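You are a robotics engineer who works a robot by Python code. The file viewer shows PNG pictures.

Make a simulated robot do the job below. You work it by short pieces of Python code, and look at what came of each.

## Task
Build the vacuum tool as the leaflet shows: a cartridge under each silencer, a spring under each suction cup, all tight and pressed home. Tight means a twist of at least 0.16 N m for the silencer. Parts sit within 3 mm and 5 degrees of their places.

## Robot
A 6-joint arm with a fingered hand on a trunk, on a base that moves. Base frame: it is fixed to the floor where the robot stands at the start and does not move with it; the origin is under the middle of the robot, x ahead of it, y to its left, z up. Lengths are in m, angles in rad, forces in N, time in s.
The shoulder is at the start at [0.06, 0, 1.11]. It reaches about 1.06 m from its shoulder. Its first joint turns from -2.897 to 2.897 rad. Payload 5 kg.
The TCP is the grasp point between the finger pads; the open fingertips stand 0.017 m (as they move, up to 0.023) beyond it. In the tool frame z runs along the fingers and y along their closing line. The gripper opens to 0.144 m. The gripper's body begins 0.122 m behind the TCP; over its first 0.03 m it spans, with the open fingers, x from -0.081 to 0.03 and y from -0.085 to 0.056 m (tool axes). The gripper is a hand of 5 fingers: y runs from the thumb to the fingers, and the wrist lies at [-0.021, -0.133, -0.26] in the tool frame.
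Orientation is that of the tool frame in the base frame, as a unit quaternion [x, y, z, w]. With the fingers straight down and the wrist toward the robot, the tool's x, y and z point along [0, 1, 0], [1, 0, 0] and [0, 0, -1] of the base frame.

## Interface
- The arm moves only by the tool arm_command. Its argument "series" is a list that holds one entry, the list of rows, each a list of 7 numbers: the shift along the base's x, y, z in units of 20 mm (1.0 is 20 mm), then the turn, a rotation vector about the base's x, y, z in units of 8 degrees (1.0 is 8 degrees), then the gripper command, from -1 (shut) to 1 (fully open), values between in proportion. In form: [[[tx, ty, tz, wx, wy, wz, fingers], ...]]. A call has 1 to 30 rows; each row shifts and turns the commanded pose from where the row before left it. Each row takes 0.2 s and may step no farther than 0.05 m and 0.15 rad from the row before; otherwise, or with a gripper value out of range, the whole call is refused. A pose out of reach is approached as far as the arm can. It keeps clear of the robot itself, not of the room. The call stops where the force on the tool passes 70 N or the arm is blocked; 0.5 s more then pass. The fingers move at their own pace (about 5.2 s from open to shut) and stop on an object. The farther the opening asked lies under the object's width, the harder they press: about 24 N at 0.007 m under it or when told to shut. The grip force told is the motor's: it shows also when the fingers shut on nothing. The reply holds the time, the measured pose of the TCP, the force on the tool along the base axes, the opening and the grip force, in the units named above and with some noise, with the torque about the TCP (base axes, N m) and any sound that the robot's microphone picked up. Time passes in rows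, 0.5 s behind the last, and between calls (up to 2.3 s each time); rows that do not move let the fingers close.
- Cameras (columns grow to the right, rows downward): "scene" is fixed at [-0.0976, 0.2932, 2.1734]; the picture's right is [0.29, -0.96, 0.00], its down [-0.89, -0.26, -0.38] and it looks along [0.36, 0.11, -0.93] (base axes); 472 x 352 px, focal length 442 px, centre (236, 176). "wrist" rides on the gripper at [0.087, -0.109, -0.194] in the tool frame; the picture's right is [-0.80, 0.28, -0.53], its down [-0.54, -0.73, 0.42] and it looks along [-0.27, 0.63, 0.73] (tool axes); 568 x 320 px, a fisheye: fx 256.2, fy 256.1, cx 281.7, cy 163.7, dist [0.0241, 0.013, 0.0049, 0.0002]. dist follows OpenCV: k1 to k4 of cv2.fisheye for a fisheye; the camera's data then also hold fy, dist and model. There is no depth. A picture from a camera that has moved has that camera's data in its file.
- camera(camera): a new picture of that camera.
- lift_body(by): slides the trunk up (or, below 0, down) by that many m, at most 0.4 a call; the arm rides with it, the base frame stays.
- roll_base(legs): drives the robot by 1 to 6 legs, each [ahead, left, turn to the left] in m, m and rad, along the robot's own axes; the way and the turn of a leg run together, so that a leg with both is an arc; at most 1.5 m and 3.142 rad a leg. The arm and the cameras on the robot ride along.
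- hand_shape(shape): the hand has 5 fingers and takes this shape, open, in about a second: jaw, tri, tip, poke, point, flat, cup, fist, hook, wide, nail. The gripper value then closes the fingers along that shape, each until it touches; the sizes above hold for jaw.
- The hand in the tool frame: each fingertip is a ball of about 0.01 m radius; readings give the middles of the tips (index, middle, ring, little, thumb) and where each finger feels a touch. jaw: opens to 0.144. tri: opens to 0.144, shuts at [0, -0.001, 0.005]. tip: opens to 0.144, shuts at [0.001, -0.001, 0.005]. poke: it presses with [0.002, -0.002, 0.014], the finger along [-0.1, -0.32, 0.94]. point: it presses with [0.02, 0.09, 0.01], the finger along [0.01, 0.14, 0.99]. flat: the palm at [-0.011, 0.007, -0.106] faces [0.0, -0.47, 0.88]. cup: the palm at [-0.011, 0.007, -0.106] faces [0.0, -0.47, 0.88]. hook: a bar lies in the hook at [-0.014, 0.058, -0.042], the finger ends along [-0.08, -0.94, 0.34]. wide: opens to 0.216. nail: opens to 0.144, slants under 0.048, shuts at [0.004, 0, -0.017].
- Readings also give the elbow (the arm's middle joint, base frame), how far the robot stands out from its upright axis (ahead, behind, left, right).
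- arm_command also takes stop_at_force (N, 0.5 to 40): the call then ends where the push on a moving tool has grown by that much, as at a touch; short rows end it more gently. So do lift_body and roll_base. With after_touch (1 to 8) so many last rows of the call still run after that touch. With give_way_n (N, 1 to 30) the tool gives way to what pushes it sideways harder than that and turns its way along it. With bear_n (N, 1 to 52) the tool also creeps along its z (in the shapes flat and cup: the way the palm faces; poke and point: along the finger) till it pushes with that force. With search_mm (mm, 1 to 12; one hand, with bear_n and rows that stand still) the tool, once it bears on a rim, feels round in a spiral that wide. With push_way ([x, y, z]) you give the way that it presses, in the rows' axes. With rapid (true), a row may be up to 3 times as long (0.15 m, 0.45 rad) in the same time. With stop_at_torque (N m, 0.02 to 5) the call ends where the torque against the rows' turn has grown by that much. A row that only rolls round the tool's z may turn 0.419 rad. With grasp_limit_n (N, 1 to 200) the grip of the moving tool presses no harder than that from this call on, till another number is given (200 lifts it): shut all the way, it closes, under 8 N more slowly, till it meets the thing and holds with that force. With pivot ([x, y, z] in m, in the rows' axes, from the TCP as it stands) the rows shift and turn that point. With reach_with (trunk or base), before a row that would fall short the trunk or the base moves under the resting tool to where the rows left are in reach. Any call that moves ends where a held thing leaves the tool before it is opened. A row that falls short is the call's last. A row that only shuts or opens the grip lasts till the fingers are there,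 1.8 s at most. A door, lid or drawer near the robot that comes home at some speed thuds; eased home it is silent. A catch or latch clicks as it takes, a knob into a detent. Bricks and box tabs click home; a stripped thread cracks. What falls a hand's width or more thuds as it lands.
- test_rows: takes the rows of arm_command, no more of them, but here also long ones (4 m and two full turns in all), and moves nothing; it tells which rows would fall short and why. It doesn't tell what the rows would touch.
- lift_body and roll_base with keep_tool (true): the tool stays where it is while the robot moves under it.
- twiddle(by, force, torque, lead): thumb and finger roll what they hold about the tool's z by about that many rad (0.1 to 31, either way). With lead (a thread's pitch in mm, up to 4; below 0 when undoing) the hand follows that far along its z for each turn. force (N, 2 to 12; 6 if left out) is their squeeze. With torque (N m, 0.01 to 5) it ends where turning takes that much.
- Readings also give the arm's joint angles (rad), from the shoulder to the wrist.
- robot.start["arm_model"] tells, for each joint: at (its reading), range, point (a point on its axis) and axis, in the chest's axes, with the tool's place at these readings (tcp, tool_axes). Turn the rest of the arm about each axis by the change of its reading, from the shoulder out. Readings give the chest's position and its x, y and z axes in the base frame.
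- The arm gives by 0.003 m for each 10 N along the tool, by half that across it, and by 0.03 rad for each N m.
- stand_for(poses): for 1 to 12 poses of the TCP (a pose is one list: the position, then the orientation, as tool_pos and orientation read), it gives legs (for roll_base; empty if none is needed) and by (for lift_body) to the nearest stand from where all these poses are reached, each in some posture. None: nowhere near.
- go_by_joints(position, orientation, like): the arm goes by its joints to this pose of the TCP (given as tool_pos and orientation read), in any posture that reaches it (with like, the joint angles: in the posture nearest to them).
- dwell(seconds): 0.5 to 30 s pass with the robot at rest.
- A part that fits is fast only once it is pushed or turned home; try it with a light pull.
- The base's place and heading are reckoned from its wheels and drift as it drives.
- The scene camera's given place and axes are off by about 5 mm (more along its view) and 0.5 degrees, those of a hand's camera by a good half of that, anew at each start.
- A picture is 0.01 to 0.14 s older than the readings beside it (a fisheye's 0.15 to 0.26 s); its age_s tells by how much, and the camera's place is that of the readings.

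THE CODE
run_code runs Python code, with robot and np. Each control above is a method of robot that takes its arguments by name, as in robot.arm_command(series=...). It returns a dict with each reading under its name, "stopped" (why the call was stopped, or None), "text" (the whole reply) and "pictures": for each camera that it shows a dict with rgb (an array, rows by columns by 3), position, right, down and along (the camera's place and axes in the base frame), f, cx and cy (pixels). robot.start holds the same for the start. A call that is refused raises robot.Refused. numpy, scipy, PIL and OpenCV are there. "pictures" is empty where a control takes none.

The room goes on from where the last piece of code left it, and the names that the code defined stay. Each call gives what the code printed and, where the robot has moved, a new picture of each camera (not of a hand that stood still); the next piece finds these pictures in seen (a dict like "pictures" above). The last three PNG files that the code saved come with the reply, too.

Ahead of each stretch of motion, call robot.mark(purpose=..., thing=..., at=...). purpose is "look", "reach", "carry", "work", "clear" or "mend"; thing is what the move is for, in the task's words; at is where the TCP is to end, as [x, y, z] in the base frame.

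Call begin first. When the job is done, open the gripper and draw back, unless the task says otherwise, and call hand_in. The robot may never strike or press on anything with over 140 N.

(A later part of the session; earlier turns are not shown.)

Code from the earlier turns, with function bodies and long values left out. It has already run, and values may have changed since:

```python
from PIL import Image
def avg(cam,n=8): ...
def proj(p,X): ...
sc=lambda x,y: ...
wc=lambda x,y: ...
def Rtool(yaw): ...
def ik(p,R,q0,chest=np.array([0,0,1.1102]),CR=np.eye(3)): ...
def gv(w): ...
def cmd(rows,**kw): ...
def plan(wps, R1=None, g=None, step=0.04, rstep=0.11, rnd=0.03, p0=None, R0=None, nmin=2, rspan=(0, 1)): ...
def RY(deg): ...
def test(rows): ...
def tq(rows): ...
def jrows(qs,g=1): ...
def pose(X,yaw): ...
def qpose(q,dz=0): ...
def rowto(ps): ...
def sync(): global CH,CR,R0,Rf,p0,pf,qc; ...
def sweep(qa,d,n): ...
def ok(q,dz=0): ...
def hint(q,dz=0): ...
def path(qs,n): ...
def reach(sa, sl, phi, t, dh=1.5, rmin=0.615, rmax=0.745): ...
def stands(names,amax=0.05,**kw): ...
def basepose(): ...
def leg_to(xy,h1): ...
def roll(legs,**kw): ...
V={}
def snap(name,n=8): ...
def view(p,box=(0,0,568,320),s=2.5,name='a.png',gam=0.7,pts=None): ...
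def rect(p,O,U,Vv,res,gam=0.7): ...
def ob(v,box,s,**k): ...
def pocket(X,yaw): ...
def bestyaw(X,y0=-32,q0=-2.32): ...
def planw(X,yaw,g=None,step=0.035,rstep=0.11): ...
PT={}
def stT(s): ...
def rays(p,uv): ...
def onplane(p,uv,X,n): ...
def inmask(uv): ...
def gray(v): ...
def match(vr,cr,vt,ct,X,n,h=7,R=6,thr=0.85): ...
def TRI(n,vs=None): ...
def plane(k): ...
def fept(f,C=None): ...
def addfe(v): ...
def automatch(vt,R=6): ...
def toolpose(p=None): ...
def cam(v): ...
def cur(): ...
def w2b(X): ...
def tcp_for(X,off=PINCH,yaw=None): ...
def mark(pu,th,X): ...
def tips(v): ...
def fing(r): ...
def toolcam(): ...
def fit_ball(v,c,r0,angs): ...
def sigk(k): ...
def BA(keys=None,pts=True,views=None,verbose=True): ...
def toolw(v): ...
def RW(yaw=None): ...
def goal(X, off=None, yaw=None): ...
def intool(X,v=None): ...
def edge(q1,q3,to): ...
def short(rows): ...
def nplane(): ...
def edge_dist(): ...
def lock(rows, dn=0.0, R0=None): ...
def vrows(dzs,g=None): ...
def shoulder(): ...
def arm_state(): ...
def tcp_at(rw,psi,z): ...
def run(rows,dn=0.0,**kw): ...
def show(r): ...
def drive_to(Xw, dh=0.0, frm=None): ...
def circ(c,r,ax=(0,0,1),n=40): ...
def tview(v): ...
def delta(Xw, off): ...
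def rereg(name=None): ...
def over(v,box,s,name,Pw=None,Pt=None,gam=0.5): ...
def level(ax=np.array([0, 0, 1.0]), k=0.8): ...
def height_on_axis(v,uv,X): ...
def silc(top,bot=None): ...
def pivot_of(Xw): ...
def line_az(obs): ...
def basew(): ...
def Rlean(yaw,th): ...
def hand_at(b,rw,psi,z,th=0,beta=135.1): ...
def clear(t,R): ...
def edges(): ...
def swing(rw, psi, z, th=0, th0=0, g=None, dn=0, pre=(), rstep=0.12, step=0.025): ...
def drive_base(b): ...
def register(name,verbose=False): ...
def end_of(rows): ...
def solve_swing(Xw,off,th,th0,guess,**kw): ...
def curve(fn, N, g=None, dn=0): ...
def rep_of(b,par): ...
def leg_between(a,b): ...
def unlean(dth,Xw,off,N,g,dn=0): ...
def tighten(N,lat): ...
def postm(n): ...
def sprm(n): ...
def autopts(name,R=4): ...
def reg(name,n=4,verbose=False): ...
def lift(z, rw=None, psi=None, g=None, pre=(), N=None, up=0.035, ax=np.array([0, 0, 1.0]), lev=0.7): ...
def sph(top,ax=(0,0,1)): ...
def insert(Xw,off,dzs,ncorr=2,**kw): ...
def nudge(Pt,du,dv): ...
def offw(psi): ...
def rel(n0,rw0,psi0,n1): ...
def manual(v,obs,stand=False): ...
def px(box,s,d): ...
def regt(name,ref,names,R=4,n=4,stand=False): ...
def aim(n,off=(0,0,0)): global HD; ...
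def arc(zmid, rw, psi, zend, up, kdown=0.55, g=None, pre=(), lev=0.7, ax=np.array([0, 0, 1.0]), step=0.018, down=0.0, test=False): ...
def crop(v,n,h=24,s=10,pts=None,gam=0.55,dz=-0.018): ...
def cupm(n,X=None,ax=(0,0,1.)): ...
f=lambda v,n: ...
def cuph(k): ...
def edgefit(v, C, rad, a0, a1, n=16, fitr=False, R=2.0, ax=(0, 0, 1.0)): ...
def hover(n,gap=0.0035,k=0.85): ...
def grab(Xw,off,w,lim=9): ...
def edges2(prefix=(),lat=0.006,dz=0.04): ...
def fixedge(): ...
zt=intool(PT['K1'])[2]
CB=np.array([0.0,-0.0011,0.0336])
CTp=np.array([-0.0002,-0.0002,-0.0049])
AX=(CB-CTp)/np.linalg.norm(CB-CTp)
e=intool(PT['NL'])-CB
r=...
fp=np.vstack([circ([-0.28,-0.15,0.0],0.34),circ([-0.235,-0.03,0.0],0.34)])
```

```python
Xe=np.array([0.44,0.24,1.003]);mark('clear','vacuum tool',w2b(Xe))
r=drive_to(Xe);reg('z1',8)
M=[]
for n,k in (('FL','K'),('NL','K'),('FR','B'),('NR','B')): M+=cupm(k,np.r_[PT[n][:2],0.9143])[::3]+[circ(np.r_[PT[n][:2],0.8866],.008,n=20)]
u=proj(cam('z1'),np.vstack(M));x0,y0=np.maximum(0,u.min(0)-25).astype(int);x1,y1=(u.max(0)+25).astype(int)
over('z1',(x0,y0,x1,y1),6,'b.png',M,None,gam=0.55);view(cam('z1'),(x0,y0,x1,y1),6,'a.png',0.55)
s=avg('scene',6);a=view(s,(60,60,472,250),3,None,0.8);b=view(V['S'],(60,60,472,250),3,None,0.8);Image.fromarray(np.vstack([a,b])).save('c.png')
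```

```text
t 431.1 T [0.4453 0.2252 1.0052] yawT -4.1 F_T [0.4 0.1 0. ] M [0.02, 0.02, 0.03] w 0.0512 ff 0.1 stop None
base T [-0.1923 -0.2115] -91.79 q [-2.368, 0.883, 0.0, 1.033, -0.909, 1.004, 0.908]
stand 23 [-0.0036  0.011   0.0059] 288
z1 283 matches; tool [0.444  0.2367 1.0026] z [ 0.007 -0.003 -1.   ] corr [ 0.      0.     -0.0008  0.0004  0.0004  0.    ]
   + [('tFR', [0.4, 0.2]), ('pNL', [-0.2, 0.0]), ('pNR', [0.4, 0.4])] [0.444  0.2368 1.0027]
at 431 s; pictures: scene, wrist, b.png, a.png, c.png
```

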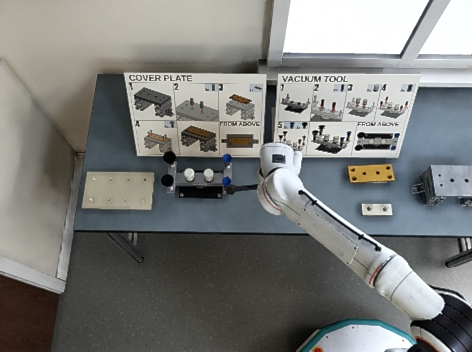

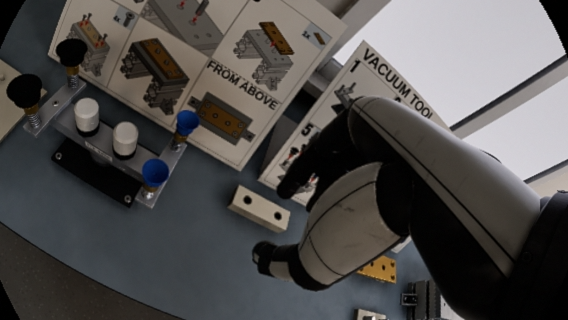

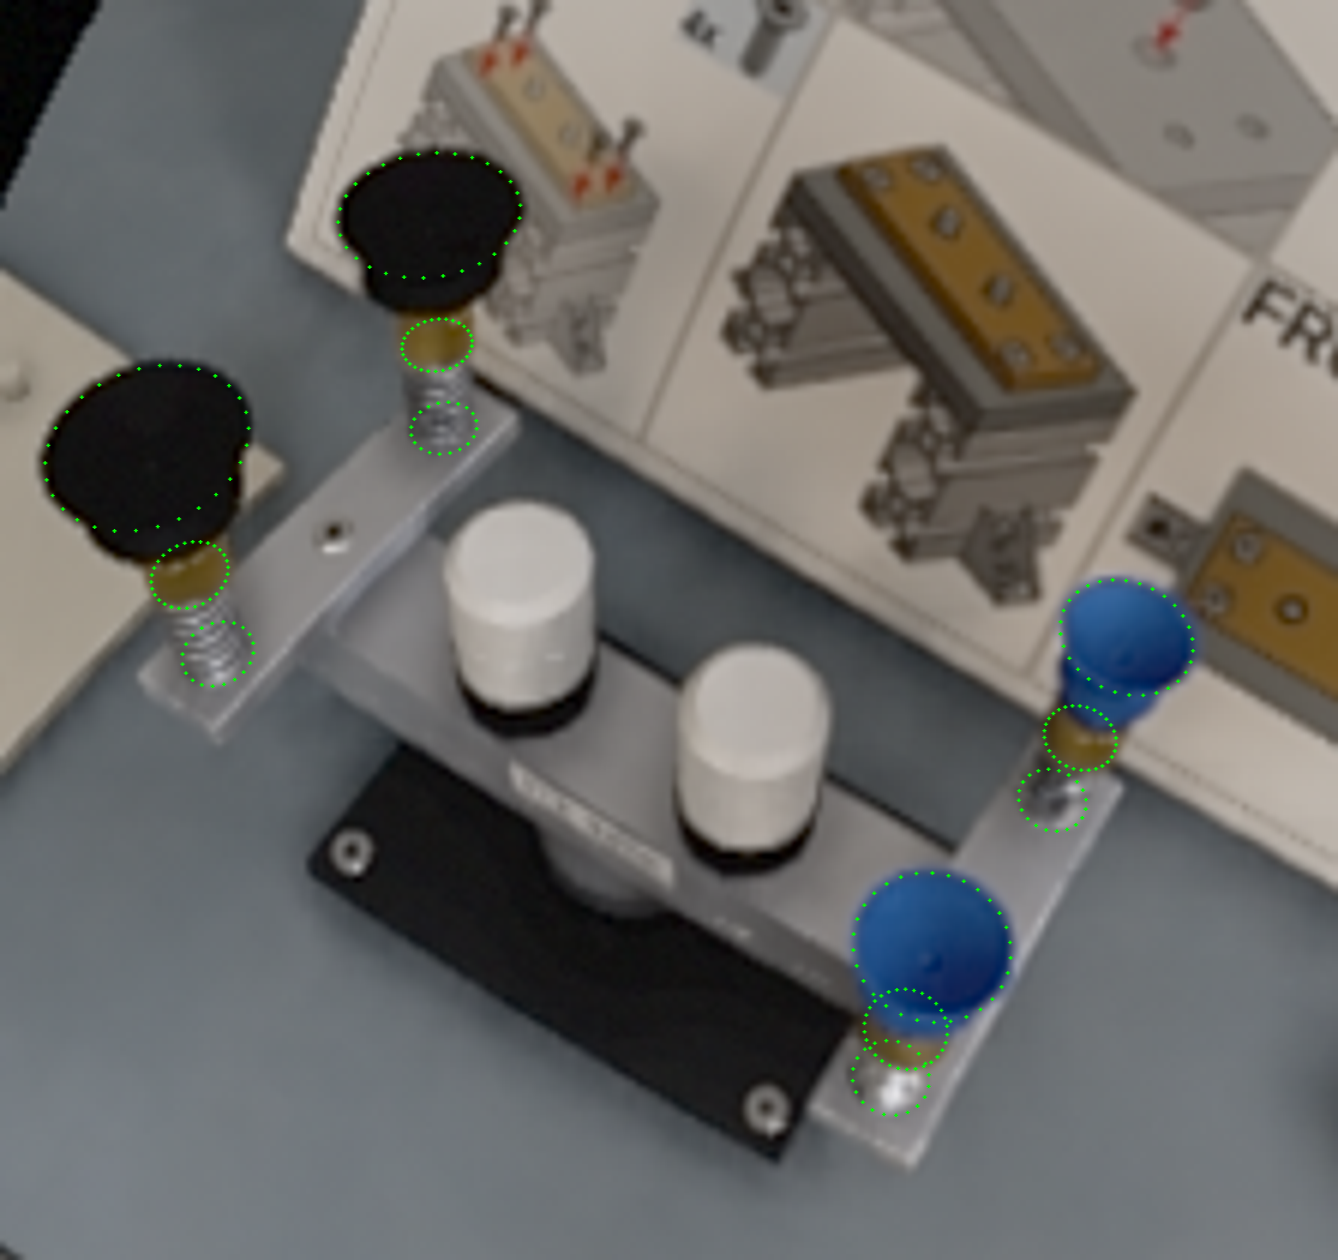

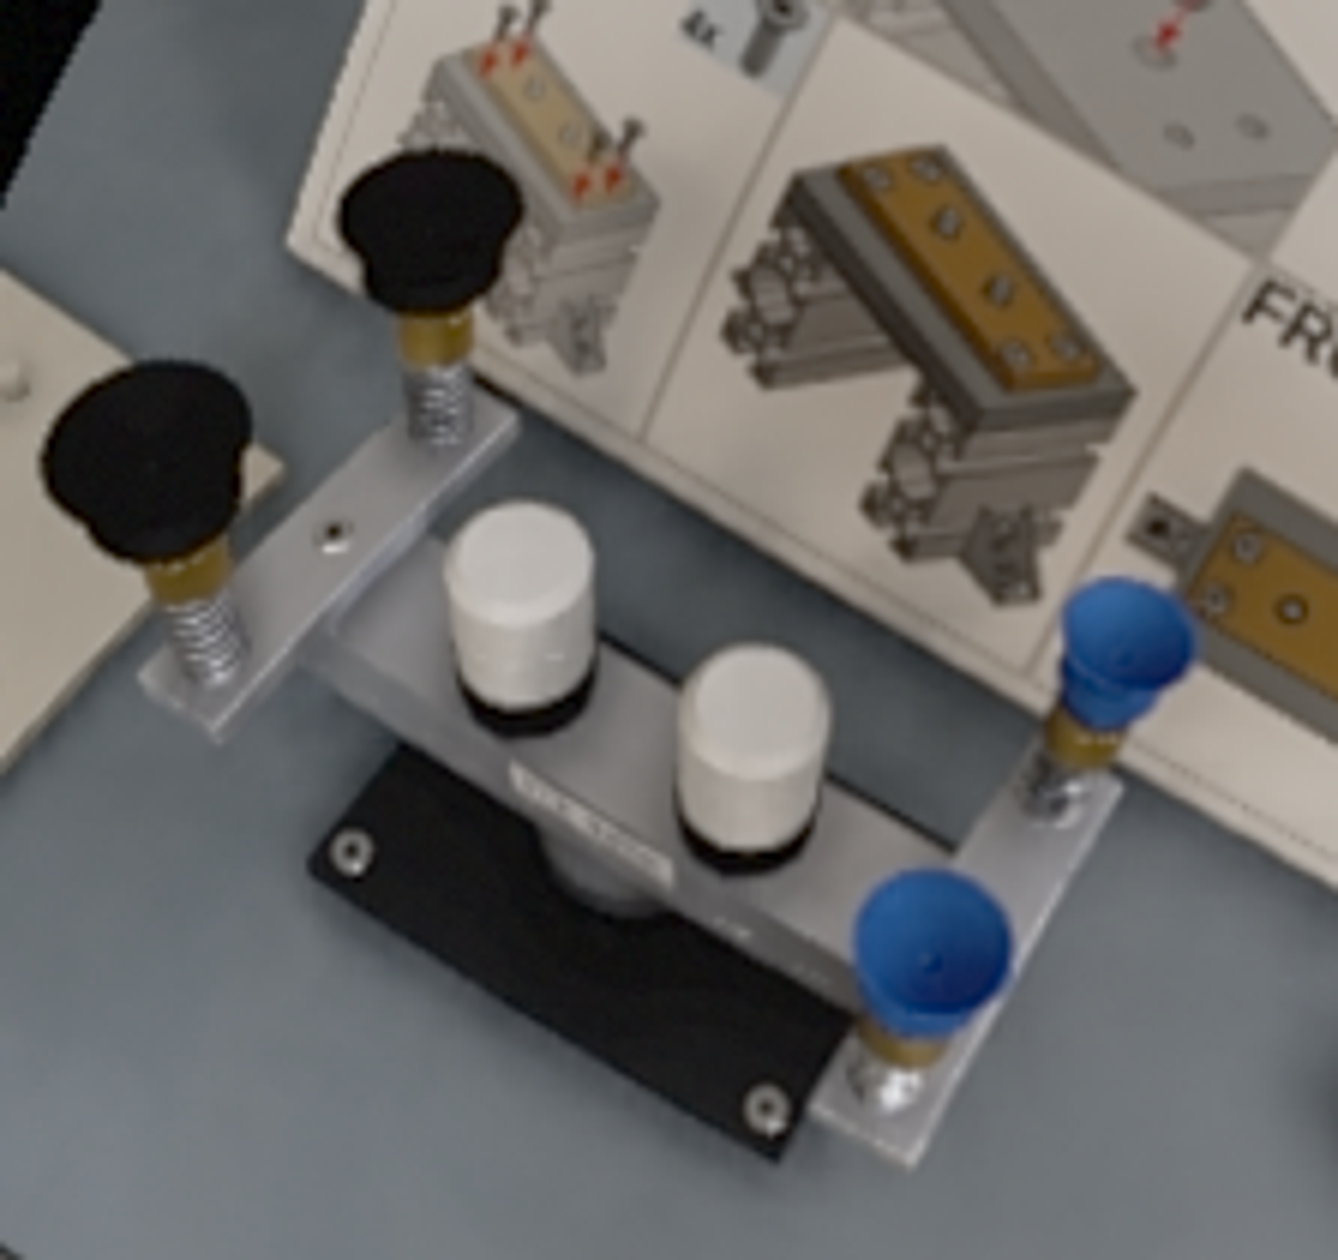

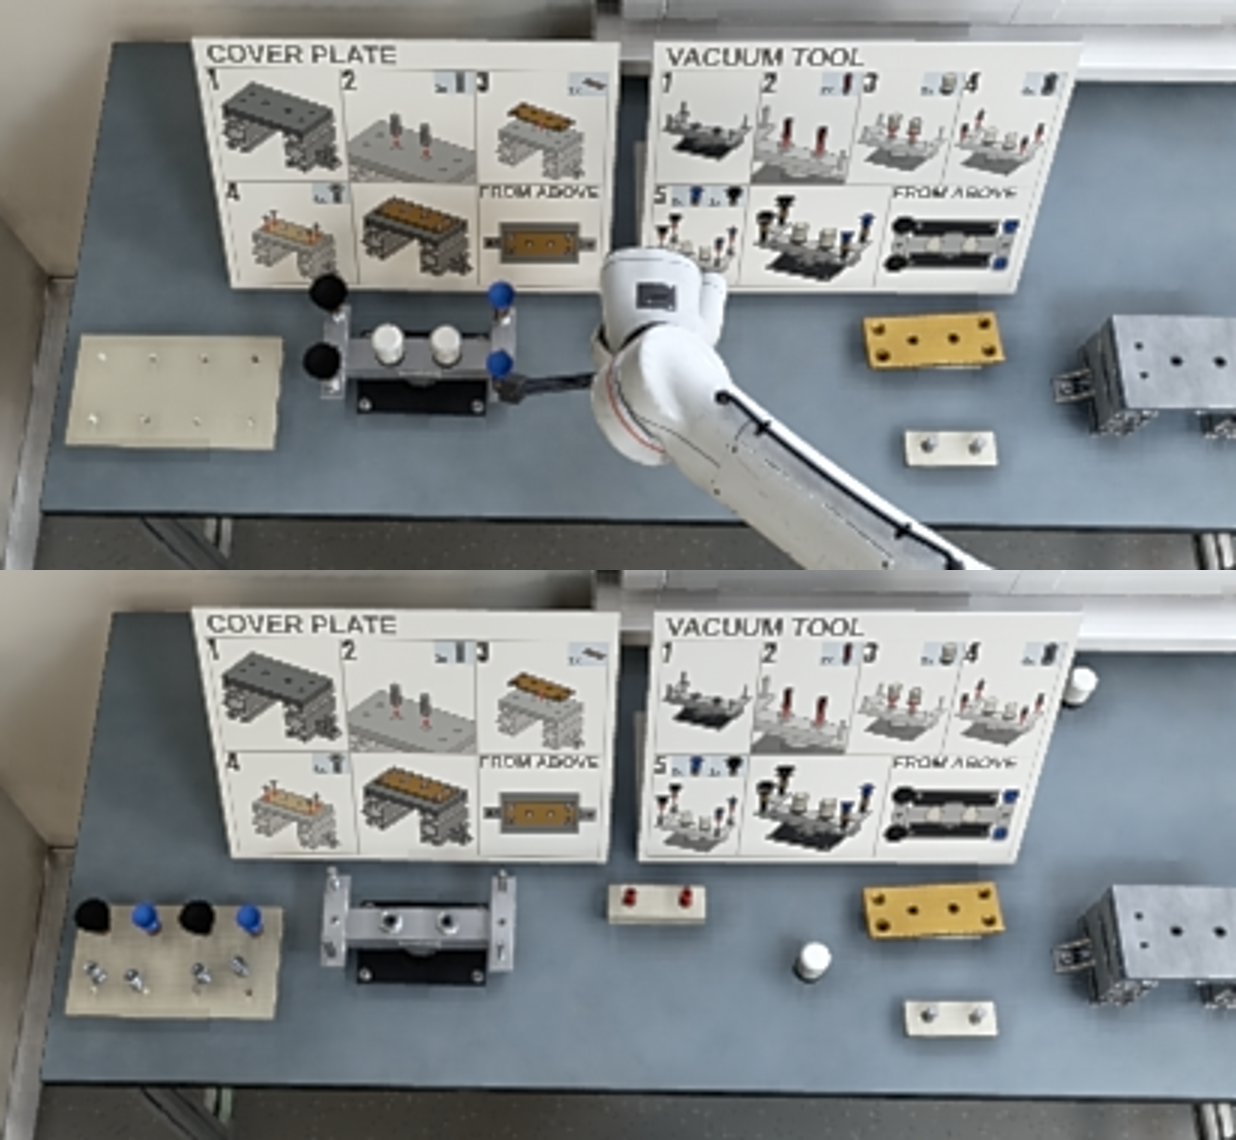

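Request:
hand_in()

```text
Handed in.
```

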